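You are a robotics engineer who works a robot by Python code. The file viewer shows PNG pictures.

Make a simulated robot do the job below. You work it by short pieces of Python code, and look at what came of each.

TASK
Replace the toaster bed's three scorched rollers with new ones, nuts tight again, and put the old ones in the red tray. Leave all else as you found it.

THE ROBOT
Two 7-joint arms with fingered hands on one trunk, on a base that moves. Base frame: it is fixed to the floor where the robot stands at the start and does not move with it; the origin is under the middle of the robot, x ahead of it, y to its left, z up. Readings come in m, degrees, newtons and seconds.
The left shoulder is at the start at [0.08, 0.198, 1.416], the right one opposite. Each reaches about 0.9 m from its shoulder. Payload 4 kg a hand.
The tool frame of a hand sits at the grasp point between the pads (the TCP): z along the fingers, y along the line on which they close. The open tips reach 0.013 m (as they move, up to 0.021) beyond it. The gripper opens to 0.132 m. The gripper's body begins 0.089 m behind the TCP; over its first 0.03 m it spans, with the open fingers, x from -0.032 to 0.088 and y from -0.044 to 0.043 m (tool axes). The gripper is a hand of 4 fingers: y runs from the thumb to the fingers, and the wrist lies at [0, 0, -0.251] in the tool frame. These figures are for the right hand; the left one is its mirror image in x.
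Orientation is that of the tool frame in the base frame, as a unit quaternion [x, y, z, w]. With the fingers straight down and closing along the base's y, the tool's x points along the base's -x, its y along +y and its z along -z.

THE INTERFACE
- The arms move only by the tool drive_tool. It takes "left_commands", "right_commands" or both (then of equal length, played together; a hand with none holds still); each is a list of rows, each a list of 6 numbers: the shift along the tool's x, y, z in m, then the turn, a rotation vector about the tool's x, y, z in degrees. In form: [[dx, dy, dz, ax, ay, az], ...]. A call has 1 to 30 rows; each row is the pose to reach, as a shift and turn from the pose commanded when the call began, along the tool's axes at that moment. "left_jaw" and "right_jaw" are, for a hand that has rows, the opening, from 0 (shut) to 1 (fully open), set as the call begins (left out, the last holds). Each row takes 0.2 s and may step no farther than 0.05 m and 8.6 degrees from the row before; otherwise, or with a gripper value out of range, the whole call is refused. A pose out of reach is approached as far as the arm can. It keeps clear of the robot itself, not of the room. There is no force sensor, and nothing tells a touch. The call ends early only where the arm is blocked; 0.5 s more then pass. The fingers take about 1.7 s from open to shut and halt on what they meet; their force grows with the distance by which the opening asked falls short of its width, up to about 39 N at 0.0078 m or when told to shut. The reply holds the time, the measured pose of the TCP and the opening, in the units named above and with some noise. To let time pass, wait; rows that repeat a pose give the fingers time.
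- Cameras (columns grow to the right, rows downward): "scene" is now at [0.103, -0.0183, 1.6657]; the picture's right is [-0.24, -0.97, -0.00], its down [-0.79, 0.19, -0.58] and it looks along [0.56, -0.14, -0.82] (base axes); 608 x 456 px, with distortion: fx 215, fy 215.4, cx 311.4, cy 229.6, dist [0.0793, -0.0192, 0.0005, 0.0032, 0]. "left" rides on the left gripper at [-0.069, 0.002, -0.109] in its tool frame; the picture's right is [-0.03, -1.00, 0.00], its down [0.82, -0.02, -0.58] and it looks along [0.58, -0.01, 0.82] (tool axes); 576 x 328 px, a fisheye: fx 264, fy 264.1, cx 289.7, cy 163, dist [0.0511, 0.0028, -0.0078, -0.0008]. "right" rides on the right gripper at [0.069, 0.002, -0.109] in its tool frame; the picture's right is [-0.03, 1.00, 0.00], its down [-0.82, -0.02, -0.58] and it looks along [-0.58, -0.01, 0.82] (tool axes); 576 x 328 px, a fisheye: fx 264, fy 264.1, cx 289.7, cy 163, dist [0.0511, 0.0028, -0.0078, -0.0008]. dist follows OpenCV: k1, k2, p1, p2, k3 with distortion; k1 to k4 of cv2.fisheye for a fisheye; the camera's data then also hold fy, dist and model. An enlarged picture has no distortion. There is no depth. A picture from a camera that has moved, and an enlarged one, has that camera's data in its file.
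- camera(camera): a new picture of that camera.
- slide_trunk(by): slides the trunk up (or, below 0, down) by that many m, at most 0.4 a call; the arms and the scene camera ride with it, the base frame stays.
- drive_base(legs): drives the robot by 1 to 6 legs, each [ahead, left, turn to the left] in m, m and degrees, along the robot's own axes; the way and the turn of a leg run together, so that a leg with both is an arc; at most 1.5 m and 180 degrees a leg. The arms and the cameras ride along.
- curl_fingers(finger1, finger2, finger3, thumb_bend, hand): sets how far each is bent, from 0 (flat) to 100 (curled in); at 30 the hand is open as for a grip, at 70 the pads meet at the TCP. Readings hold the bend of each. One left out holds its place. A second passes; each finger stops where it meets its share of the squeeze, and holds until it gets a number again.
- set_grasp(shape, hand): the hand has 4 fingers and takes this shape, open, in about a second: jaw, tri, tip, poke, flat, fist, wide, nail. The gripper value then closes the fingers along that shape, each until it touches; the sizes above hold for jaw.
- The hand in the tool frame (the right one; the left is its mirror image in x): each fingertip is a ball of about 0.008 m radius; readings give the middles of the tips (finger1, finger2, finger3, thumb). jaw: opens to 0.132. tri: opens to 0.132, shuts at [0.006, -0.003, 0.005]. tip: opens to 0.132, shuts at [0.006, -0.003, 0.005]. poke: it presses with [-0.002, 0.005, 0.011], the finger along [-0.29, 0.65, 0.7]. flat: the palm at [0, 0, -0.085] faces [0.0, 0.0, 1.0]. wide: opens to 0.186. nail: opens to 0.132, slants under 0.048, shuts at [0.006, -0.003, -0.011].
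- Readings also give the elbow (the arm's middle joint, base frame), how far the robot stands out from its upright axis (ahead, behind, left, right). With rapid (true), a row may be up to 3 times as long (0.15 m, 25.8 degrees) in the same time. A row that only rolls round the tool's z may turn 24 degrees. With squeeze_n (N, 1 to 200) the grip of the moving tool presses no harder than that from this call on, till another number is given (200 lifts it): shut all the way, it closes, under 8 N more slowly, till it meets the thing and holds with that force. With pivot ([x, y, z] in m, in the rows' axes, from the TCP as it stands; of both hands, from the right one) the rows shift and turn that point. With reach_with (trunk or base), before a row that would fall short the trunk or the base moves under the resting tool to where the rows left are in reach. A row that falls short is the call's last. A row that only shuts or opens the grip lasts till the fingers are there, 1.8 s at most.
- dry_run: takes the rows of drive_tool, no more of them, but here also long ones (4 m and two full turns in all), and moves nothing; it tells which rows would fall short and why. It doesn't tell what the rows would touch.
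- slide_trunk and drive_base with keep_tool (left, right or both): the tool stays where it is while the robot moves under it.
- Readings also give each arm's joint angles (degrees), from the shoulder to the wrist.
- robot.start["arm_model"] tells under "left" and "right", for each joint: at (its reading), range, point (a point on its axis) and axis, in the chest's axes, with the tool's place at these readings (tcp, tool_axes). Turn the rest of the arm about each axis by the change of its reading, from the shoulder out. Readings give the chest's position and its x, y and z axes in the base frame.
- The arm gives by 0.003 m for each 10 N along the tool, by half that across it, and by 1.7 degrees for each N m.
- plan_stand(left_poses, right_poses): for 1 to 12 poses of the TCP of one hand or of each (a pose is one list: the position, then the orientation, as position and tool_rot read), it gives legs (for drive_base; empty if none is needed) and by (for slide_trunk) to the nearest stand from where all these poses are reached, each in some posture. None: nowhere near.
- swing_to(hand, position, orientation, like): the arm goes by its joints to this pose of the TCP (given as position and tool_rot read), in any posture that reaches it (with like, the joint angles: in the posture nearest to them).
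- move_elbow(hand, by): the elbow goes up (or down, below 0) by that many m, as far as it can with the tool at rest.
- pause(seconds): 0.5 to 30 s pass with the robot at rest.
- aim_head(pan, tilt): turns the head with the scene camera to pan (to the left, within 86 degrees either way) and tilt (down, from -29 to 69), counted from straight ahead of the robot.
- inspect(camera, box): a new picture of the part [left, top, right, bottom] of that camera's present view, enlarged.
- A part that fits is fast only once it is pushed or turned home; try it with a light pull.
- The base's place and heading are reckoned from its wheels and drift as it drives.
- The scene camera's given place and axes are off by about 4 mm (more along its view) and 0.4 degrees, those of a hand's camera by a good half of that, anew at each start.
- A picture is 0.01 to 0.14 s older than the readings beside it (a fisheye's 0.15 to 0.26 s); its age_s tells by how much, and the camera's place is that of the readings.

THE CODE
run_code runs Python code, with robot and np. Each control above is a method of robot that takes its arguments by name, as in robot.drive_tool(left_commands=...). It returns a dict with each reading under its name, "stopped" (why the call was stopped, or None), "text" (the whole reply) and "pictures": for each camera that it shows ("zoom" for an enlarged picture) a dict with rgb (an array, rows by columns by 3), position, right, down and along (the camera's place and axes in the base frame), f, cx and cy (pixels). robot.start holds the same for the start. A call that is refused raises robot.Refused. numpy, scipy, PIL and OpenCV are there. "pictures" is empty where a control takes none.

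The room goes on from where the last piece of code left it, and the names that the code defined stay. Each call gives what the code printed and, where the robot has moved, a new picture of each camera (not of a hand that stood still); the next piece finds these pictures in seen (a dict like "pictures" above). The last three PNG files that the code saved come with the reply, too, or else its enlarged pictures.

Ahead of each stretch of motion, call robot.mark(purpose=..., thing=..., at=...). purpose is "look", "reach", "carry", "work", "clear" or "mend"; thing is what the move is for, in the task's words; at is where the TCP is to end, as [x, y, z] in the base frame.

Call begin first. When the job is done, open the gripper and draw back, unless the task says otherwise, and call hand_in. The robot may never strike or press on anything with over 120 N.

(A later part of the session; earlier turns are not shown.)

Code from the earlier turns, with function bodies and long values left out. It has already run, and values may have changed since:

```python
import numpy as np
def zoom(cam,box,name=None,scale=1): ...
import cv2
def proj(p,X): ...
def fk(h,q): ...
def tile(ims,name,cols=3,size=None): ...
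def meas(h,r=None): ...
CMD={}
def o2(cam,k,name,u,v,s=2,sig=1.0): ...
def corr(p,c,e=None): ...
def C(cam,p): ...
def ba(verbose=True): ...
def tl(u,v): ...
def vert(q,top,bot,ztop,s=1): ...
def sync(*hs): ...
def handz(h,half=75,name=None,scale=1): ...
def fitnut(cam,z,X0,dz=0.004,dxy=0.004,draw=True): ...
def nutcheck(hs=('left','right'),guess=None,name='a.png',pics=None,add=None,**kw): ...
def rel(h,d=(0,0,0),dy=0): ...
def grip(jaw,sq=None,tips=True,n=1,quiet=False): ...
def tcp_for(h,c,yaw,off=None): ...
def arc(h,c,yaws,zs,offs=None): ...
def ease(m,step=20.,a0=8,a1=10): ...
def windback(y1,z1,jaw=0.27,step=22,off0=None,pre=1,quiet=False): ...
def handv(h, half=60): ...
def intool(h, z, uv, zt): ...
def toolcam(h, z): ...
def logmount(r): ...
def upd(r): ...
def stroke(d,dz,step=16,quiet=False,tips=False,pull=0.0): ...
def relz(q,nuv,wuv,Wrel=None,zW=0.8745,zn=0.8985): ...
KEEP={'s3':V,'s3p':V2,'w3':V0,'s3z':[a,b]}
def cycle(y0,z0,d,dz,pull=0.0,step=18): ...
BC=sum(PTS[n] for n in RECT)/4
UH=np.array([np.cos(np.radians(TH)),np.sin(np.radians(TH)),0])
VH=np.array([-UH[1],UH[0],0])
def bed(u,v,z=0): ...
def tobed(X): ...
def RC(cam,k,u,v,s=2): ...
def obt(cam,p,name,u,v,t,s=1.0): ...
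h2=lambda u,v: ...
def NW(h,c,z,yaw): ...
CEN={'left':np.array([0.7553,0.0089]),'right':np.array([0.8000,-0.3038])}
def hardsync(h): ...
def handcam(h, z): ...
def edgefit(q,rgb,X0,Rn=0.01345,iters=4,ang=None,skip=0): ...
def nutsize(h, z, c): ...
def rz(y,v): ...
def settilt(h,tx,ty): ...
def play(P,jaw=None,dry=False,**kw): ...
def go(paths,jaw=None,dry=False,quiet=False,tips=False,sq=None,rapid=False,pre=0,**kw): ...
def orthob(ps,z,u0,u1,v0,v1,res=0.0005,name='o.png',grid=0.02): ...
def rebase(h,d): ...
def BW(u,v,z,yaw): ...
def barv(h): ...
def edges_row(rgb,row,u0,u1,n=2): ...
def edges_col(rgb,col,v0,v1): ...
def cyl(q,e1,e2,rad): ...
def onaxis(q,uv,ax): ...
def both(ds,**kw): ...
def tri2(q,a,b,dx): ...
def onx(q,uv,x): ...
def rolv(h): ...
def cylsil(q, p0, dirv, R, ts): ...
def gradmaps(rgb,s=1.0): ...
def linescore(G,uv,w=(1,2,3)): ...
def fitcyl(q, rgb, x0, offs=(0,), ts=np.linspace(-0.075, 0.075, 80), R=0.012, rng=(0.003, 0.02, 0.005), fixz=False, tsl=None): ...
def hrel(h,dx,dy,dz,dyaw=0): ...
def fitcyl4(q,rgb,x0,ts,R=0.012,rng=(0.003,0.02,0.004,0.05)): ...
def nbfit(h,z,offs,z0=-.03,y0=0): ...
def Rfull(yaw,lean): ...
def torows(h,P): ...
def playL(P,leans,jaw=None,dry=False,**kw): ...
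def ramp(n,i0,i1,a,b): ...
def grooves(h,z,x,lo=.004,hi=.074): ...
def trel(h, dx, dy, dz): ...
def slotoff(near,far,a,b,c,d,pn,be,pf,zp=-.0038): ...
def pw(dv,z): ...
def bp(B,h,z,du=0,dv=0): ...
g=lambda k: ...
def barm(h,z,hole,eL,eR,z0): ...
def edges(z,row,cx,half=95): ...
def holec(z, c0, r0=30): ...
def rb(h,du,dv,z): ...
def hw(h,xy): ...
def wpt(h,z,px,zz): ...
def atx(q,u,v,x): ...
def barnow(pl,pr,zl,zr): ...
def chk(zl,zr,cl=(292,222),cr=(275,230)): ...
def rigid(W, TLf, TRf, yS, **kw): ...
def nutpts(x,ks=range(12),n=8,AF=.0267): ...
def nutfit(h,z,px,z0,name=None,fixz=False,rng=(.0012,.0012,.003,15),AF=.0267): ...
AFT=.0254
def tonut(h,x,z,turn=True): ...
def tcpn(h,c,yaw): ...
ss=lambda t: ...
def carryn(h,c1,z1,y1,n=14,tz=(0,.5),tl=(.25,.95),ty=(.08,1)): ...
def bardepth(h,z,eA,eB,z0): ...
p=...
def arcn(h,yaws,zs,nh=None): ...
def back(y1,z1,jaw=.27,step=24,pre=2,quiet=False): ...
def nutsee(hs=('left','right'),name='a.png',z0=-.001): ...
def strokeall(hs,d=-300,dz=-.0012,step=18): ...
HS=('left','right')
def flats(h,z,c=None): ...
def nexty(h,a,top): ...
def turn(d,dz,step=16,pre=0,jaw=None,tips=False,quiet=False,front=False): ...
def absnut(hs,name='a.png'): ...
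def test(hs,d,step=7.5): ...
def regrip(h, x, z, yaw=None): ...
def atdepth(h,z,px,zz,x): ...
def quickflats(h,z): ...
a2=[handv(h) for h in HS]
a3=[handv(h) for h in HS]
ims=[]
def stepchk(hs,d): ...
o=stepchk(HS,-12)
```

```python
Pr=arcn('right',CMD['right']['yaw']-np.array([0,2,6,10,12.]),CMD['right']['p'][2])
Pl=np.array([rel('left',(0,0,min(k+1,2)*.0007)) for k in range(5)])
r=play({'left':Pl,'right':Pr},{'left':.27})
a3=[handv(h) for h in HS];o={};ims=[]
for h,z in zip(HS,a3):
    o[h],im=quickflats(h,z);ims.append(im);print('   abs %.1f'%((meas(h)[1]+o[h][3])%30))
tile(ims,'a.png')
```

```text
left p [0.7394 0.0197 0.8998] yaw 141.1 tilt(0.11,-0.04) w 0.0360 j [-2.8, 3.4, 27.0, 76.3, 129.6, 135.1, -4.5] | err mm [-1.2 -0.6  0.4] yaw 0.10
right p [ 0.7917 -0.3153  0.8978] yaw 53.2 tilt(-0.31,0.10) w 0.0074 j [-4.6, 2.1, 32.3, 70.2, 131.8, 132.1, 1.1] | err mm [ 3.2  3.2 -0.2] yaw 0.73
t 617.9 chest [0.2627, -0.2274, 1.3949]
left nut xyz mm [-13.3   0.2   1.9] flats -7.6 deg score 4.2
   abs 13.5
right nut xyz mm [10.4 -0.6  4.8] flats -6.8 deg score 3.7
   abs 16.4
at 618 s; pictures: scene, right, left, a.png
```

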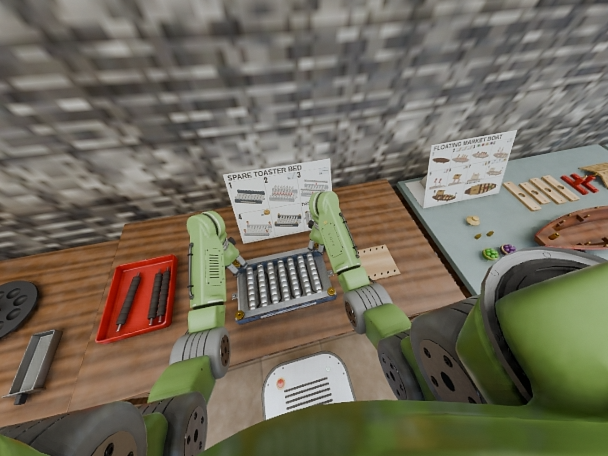

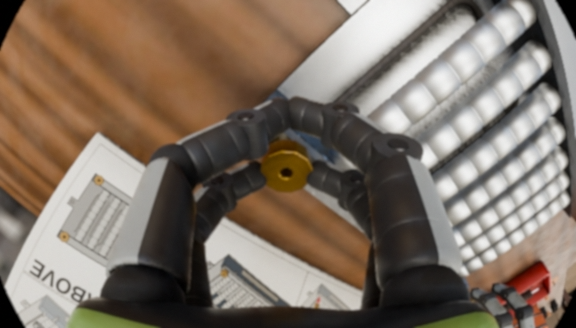

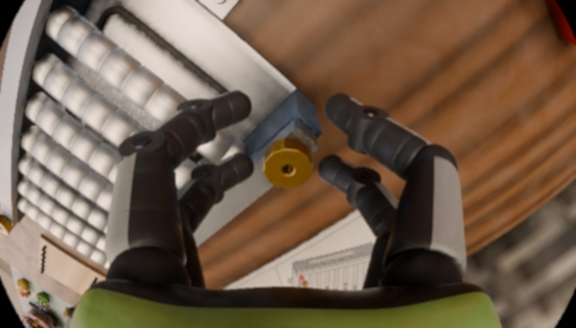

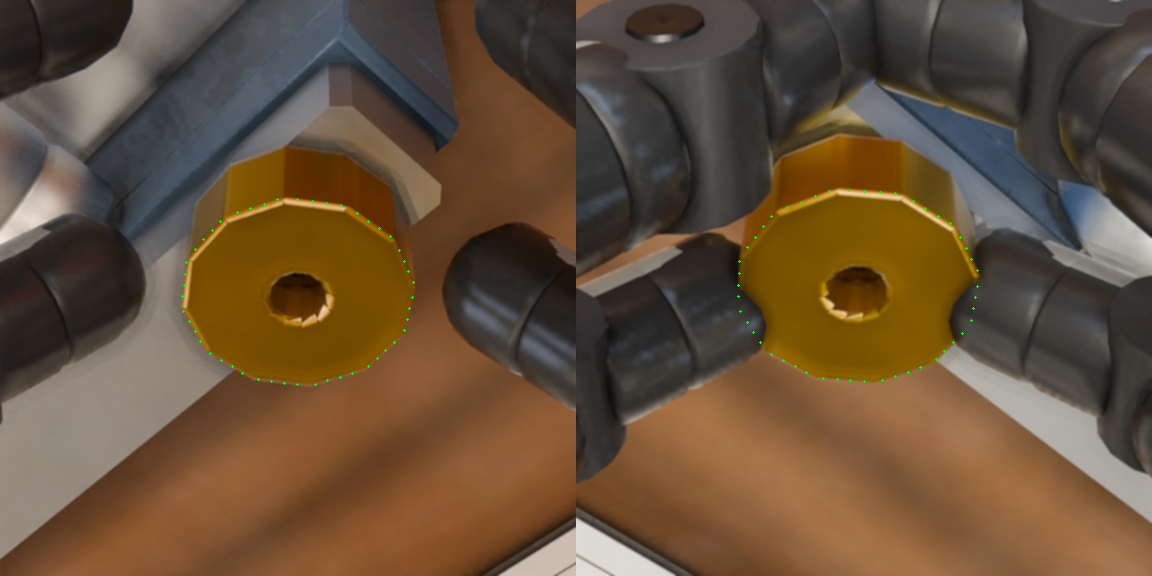

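```python
ENDL=BW(0.02,0.33,1.00,120);ENDR=BW(0.02,-0.33,1.00,75)
robot.mark(purpose='clear',thing='back nuts; toaster bed',at=[float(v) for v in ENDR[:3]])
r=play({'right':np.array([rel('right',(0,0,.0007)),rel('right',(0,0,.0014))])},{'right':.27},quiet=True)
xr,im=quickflats('right',handv('right'));print('abs %.1f'%((meas('right')[1]+xr[3])%30))
r=go({h:[rb(h,0,0,.935)] for h in HS},v1=.01)
W1={h:robot.camera(camera=h)['pictures'][h] for h in HS}
go({'left':[rb('left',0,.01,.97),ENDL],'right':[rb('right',0,-.01,.97),ENDR]},dry=True)
```

```text
right nut xyz mm [13.6  0.4  3.7] flats -6.5 deg score 4.1
abs 16.2
left p [0.74   0.0178 0.9357] yaw 141.1 tilt(0.25,0.03) w 0.0360 j [-2.8, 2.9, 31.4, 77.6, 122.0, 145.3, -12.2] | err mm [-0.6 -2.5  0.7] yaw 0.10
right p [ 0.7889 -0.317   0.9357] yaw 52.2 tilt(-0.15,0.05) w 0.0349 j [-4.4, 0.0, 39.0, 70.6, 125.2, 141.3, -4.6] | err mm [0.4 1.5 0.7] yaw -0.29
t 620.8 chest [0.2606, -0.2274, 1.3956]
7 rows: every row is in reach
left fingertips at the last pose, as now bent (base frame): [[0.624, 0.171, 0.995], [0.642, 0.139, 0.995], [0.686, 0.165, 0.995], [0.668, 0.196, 0.995]]
right fingertips at the last pose, as now bent (base frame): [[0.721, -0.496, 0.995], [0.73, -0.461, 0.995], [0.781, -0.474, 0.995], [0.771, -0.509, 0.995]]
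at 621 s; pictures: scene, right, left, 752_zoom.png
```

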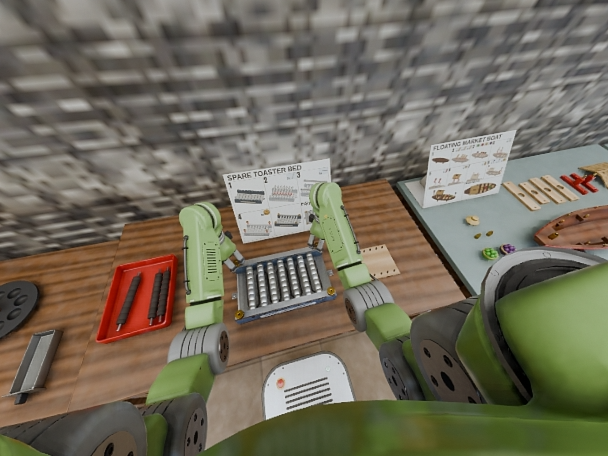

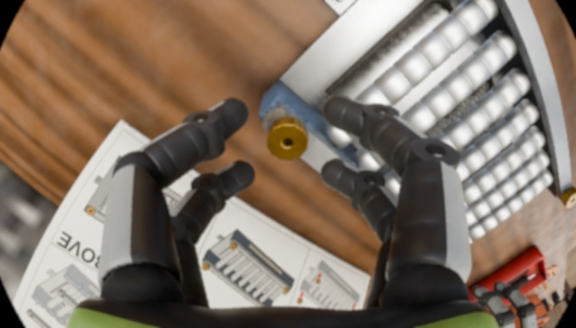

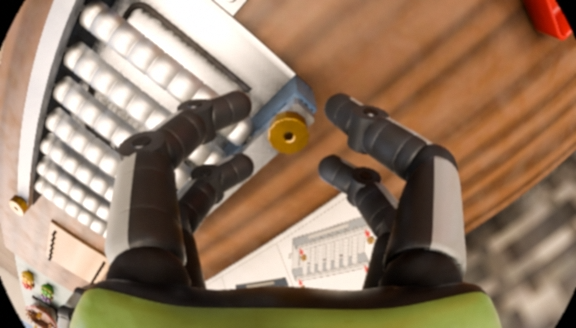

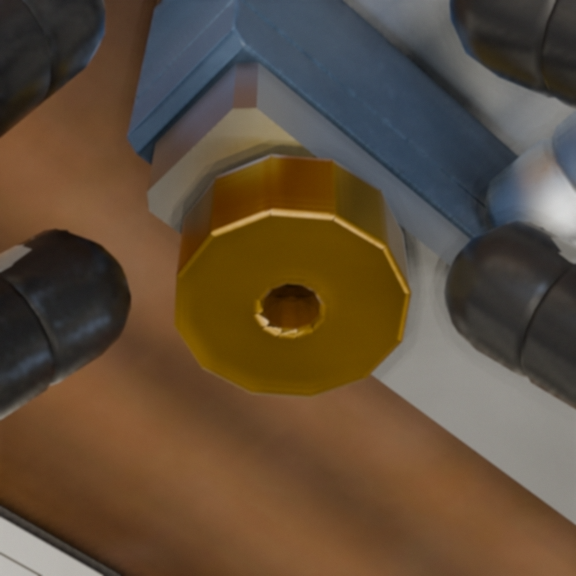

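```python
ENDL=BW(0.05,0.31,1.00,CMD['left']['yaw']-15);ENDR=BW(0.05,-0.31,1.00,CMD['right']['yaw']+15)
robot.mark(purpose='clear',thing='toaster bed',at=[float(v) for v in ENDR[:3]])
r=go({'left':[rb('left',0,.015,.965),ENDL],'right':[rb('right',0,-.015,.965),ENDR]},jaw={'left':1.0,'right':1.0})
S=zoom('scene',[215,215,365,340],'s.png',2)
T_=zoom('scene',[85,245,205,350],'t.png',2)
```

```text
left p [0.6881 0.1513 1.0008] yaw 126.1 tilt(0.31,-0.16) w 0.1315 j [16.7, -8.4, 55.5, 69.0, 113.5, 155.9, -55.4] | err mm [-0.5 -1.5  0.8] yaw 0.10
right p [ 0.7779 -0.4616  1.002 ] yaw 67.6 tilt(0.06,-0.10) w 0.1314 j [14.8, -10.9, 61.5, 63.6, 117.0, 151.3, -47.3] | err mm [ 0.8 -0.7  2. ] yaw 0.07
t 623.1 chest [0.2595, -0.2273, 1.4062]
at 623 s; pictures: scene, right, left, s.png, t.png
```

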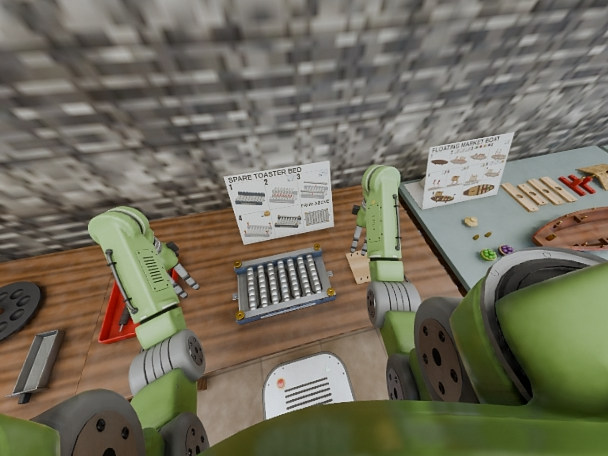

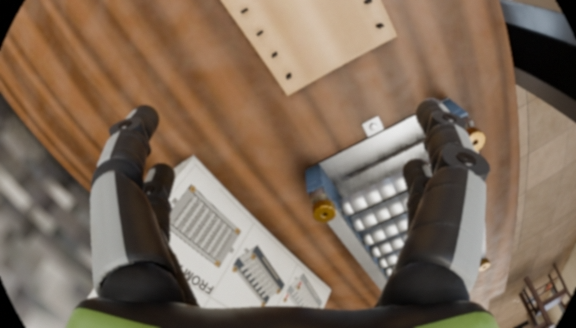

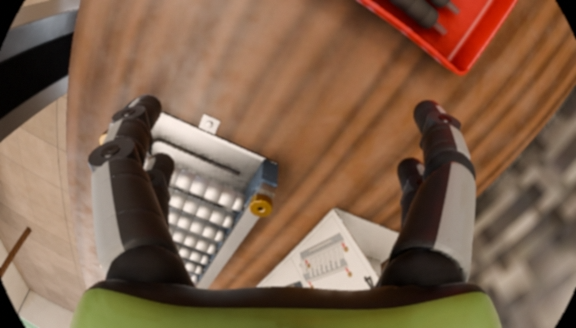

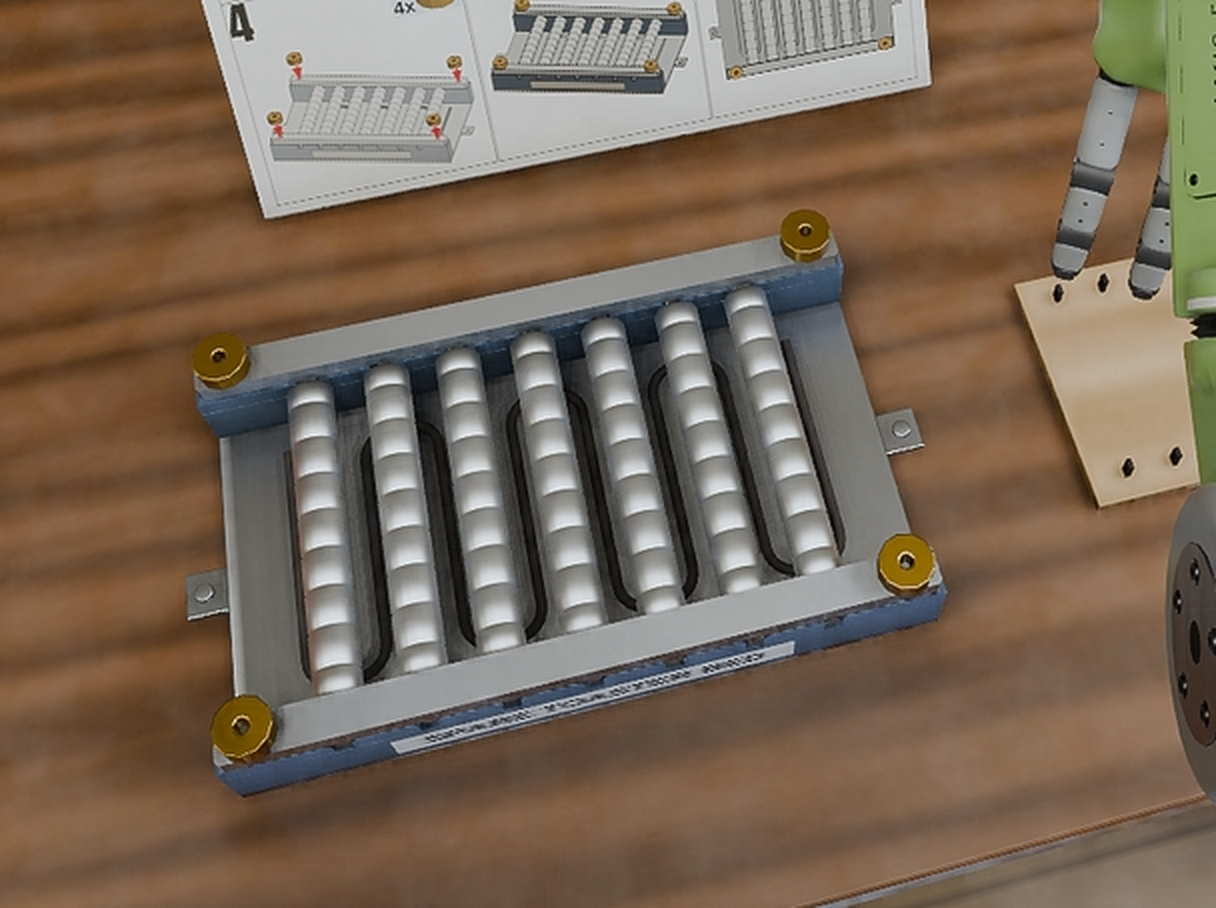

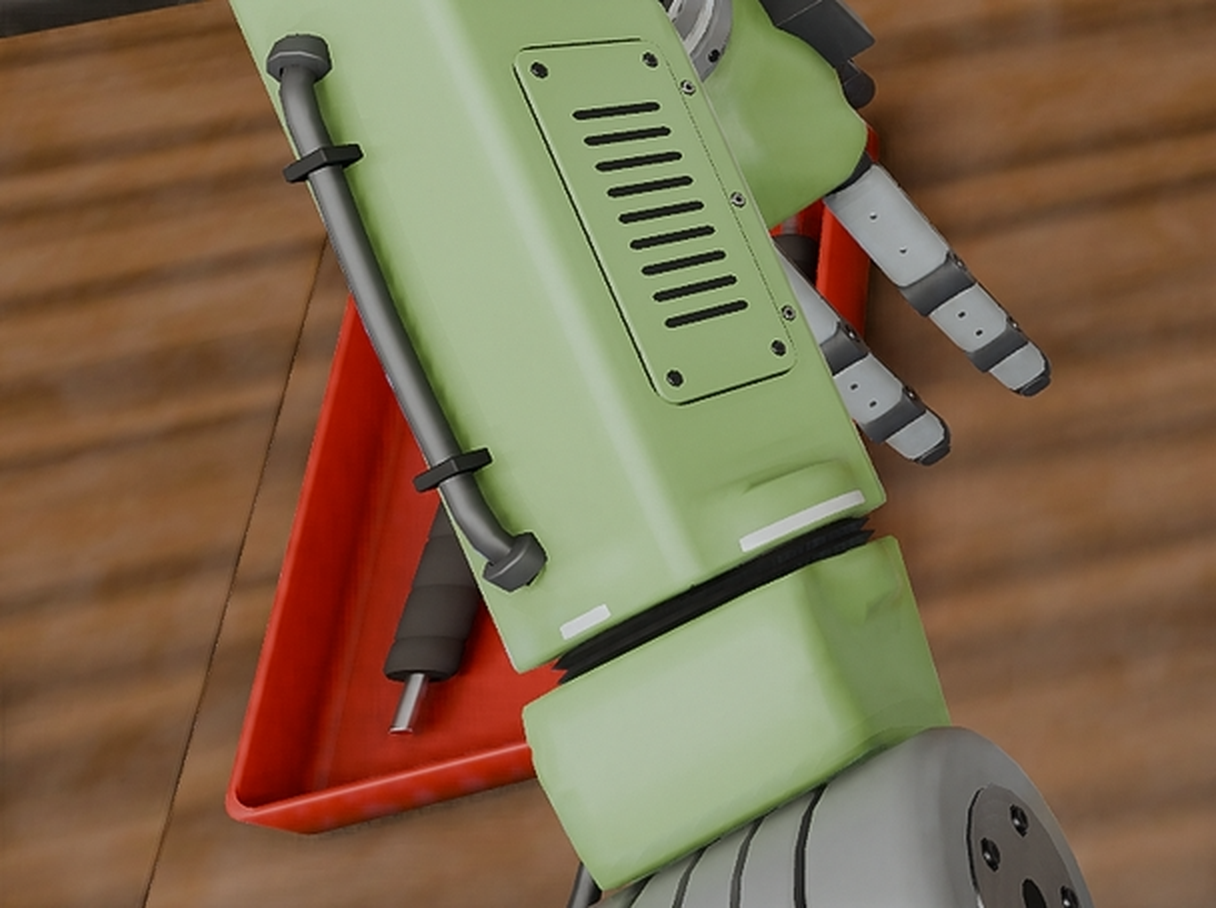

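```python
def isscene(p): return isinstance(p,dict) and 'rgb' in p and p['rgb'].shape[:2]==(456,608)
c=[]
for k,v in KEEP.items():
    vs=[v]+(list(v.values()) if isinstance(v,dict) and 'rgb' not in v else list(v) if isinstance(v,(list,tuple)) else [])
    c+=[(k,p) for p in vs if isscene(p)]
now=robot.camera(camera='scene')['pictures']['scene']
print([(k,np.round(np.array(p['position'])-np.array(now['position']),3)) for k,p in c])
k,p=min(c,key=lambda kp:np.linalg.norm(np.array(kp[1]['position'])-np.array(now['position']))+np.linalg.norm(np.array(kp[1]['along'])-np.array(now['along'])))
print(k)
tile([cv2.resize(x['rgb'][110:400],None,fx=2,fy=2,interpolation=cv2.INTER_CUBIC) for x in(p,now)],'a.png',cols=1)
tile([zoom('left',[235,175,295,235]),zoom('right',[293,178,353,238]),zoom('right',[445,105,505,165]),zoom('left',[380,0,500,80])],'b.png',cols=2)
```

```text
[]
Traceback (most recent call last):
  File "code184", line 8, in <module>
    k,p=min(c,key=lambda kp:np.linalg.norm(np.array(kp[1]['position'])-np.array(now['position']))+np.linalg.norm(np.array(kp[1]['along'])-np.array(now['along'])))
        ~~~^^^^^^^^^^^^^^^^^^^^^^^^^^^^^^^^^^^^^^^^^^^^^^^^^^^^^^^^^^^^^^^^^^^^^^^^^^^^^^^^^^^^^^^^^^^^^^^^^^^^^^^^^^^^^^^^^^^^^^^^^^^^^^^^^^^^^^^^^^^^^^^^^^^^^^^
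ValueError: min() iterable argument is empty
at 623 s; pictures: none, as the robot has not moved
```

```python
p0=robot.start['pictures']['scene']
def top(p,z=.83):
    us=np.linspace(.42,-.25,420);vs=np.linspace(.85,-.75,1000);U,V_=np.meshgrid(us,vs,indexing='ij')
    X=np.array([BC[0],BC[1],0])+U[...,None]*UH+V_[...,None]*VH;X[...,2]=z
    uv=proj(p,X.reshape(-1,3)).reshape(420,1000,2).astype(np.float32)
    return cv2.remap(p['rgb'],uv[...,0],uv[...,1],cv2.INTER_CUBIC)
tile([top(p0),top(now)],'a.png',cols=1)
tile([zoom('left',[235,175,295,235]),zoom('right',[293,178,353,238]),zoom('right',[445,105,505,165]),zoom('left',[380,0,500,80])],'b.png',cols=2)
```

```text
at 623 s; pictures: a.png, b.png
```

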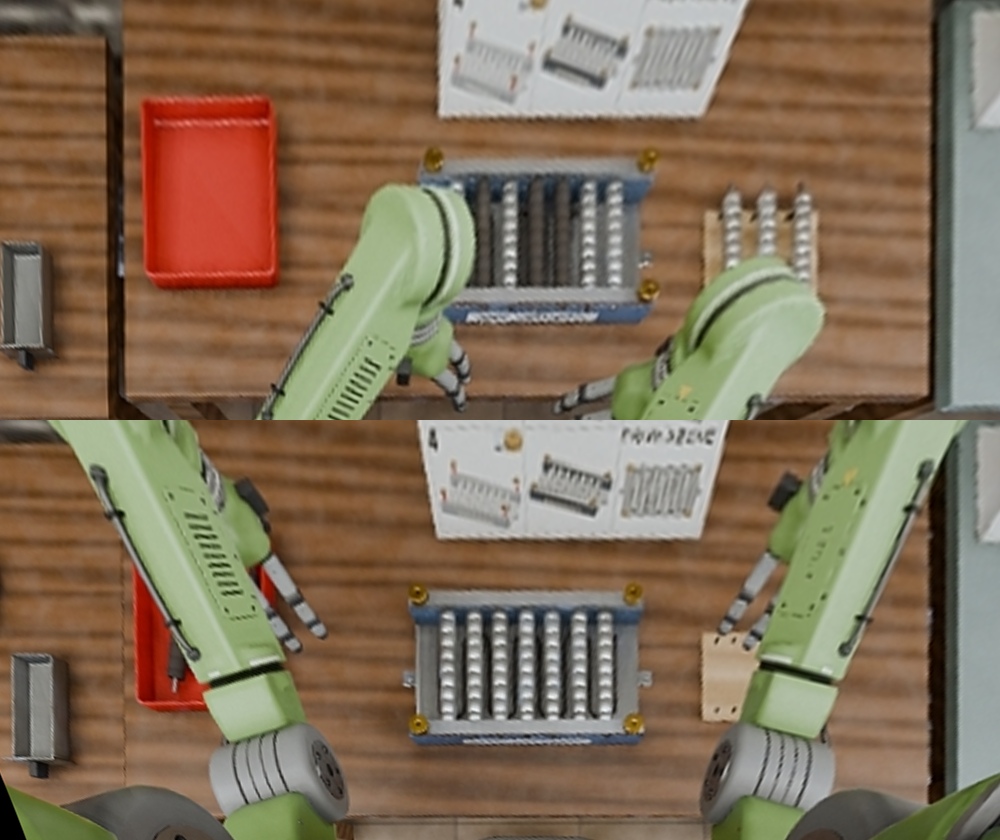

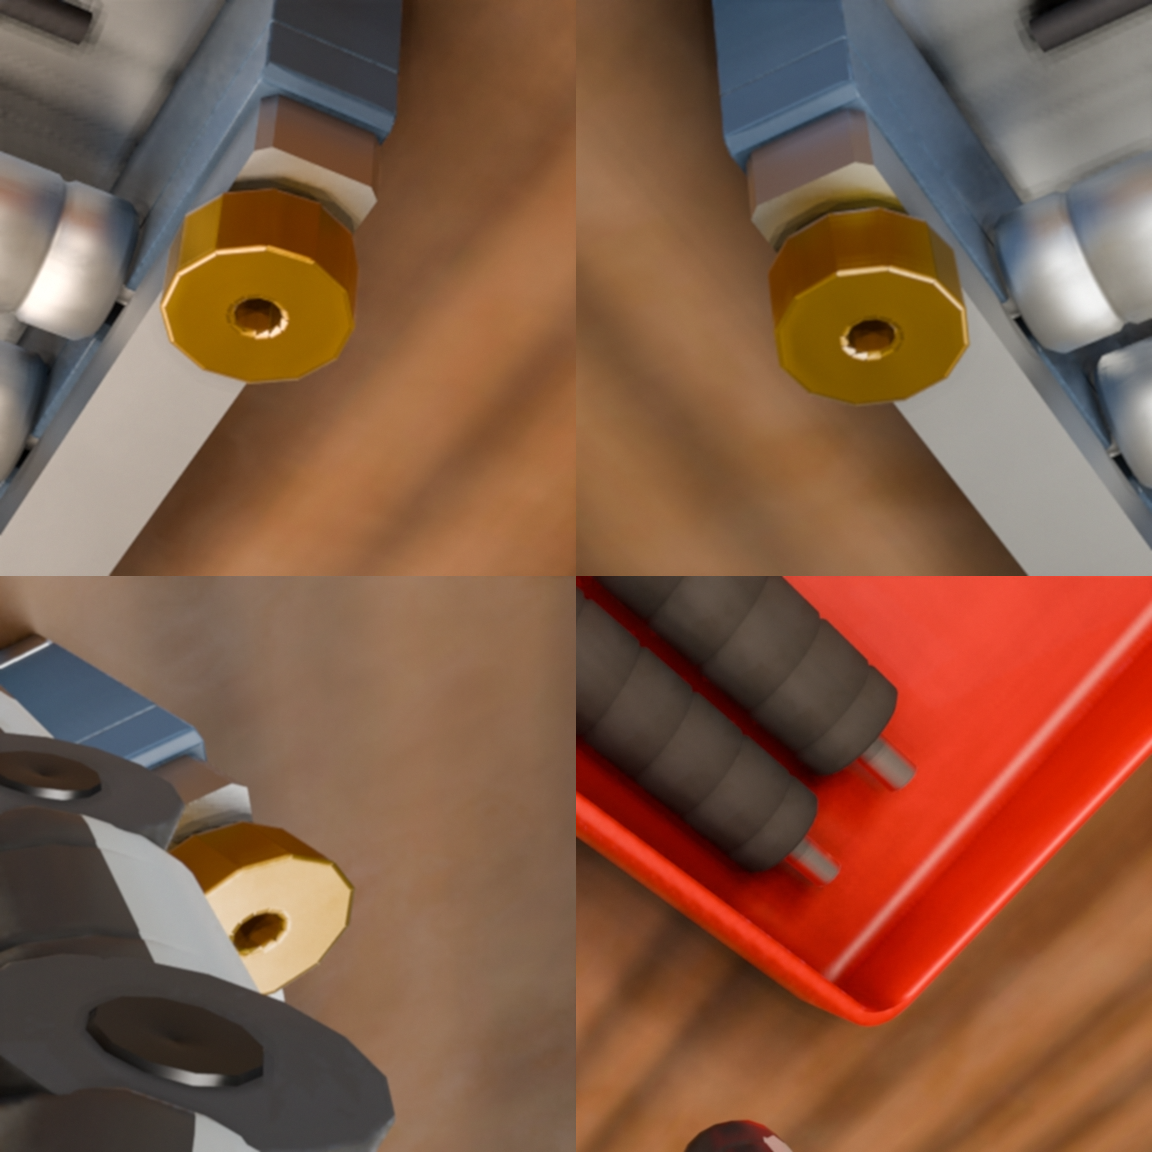

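Request:
hand_in()

```text
Handed in.
```

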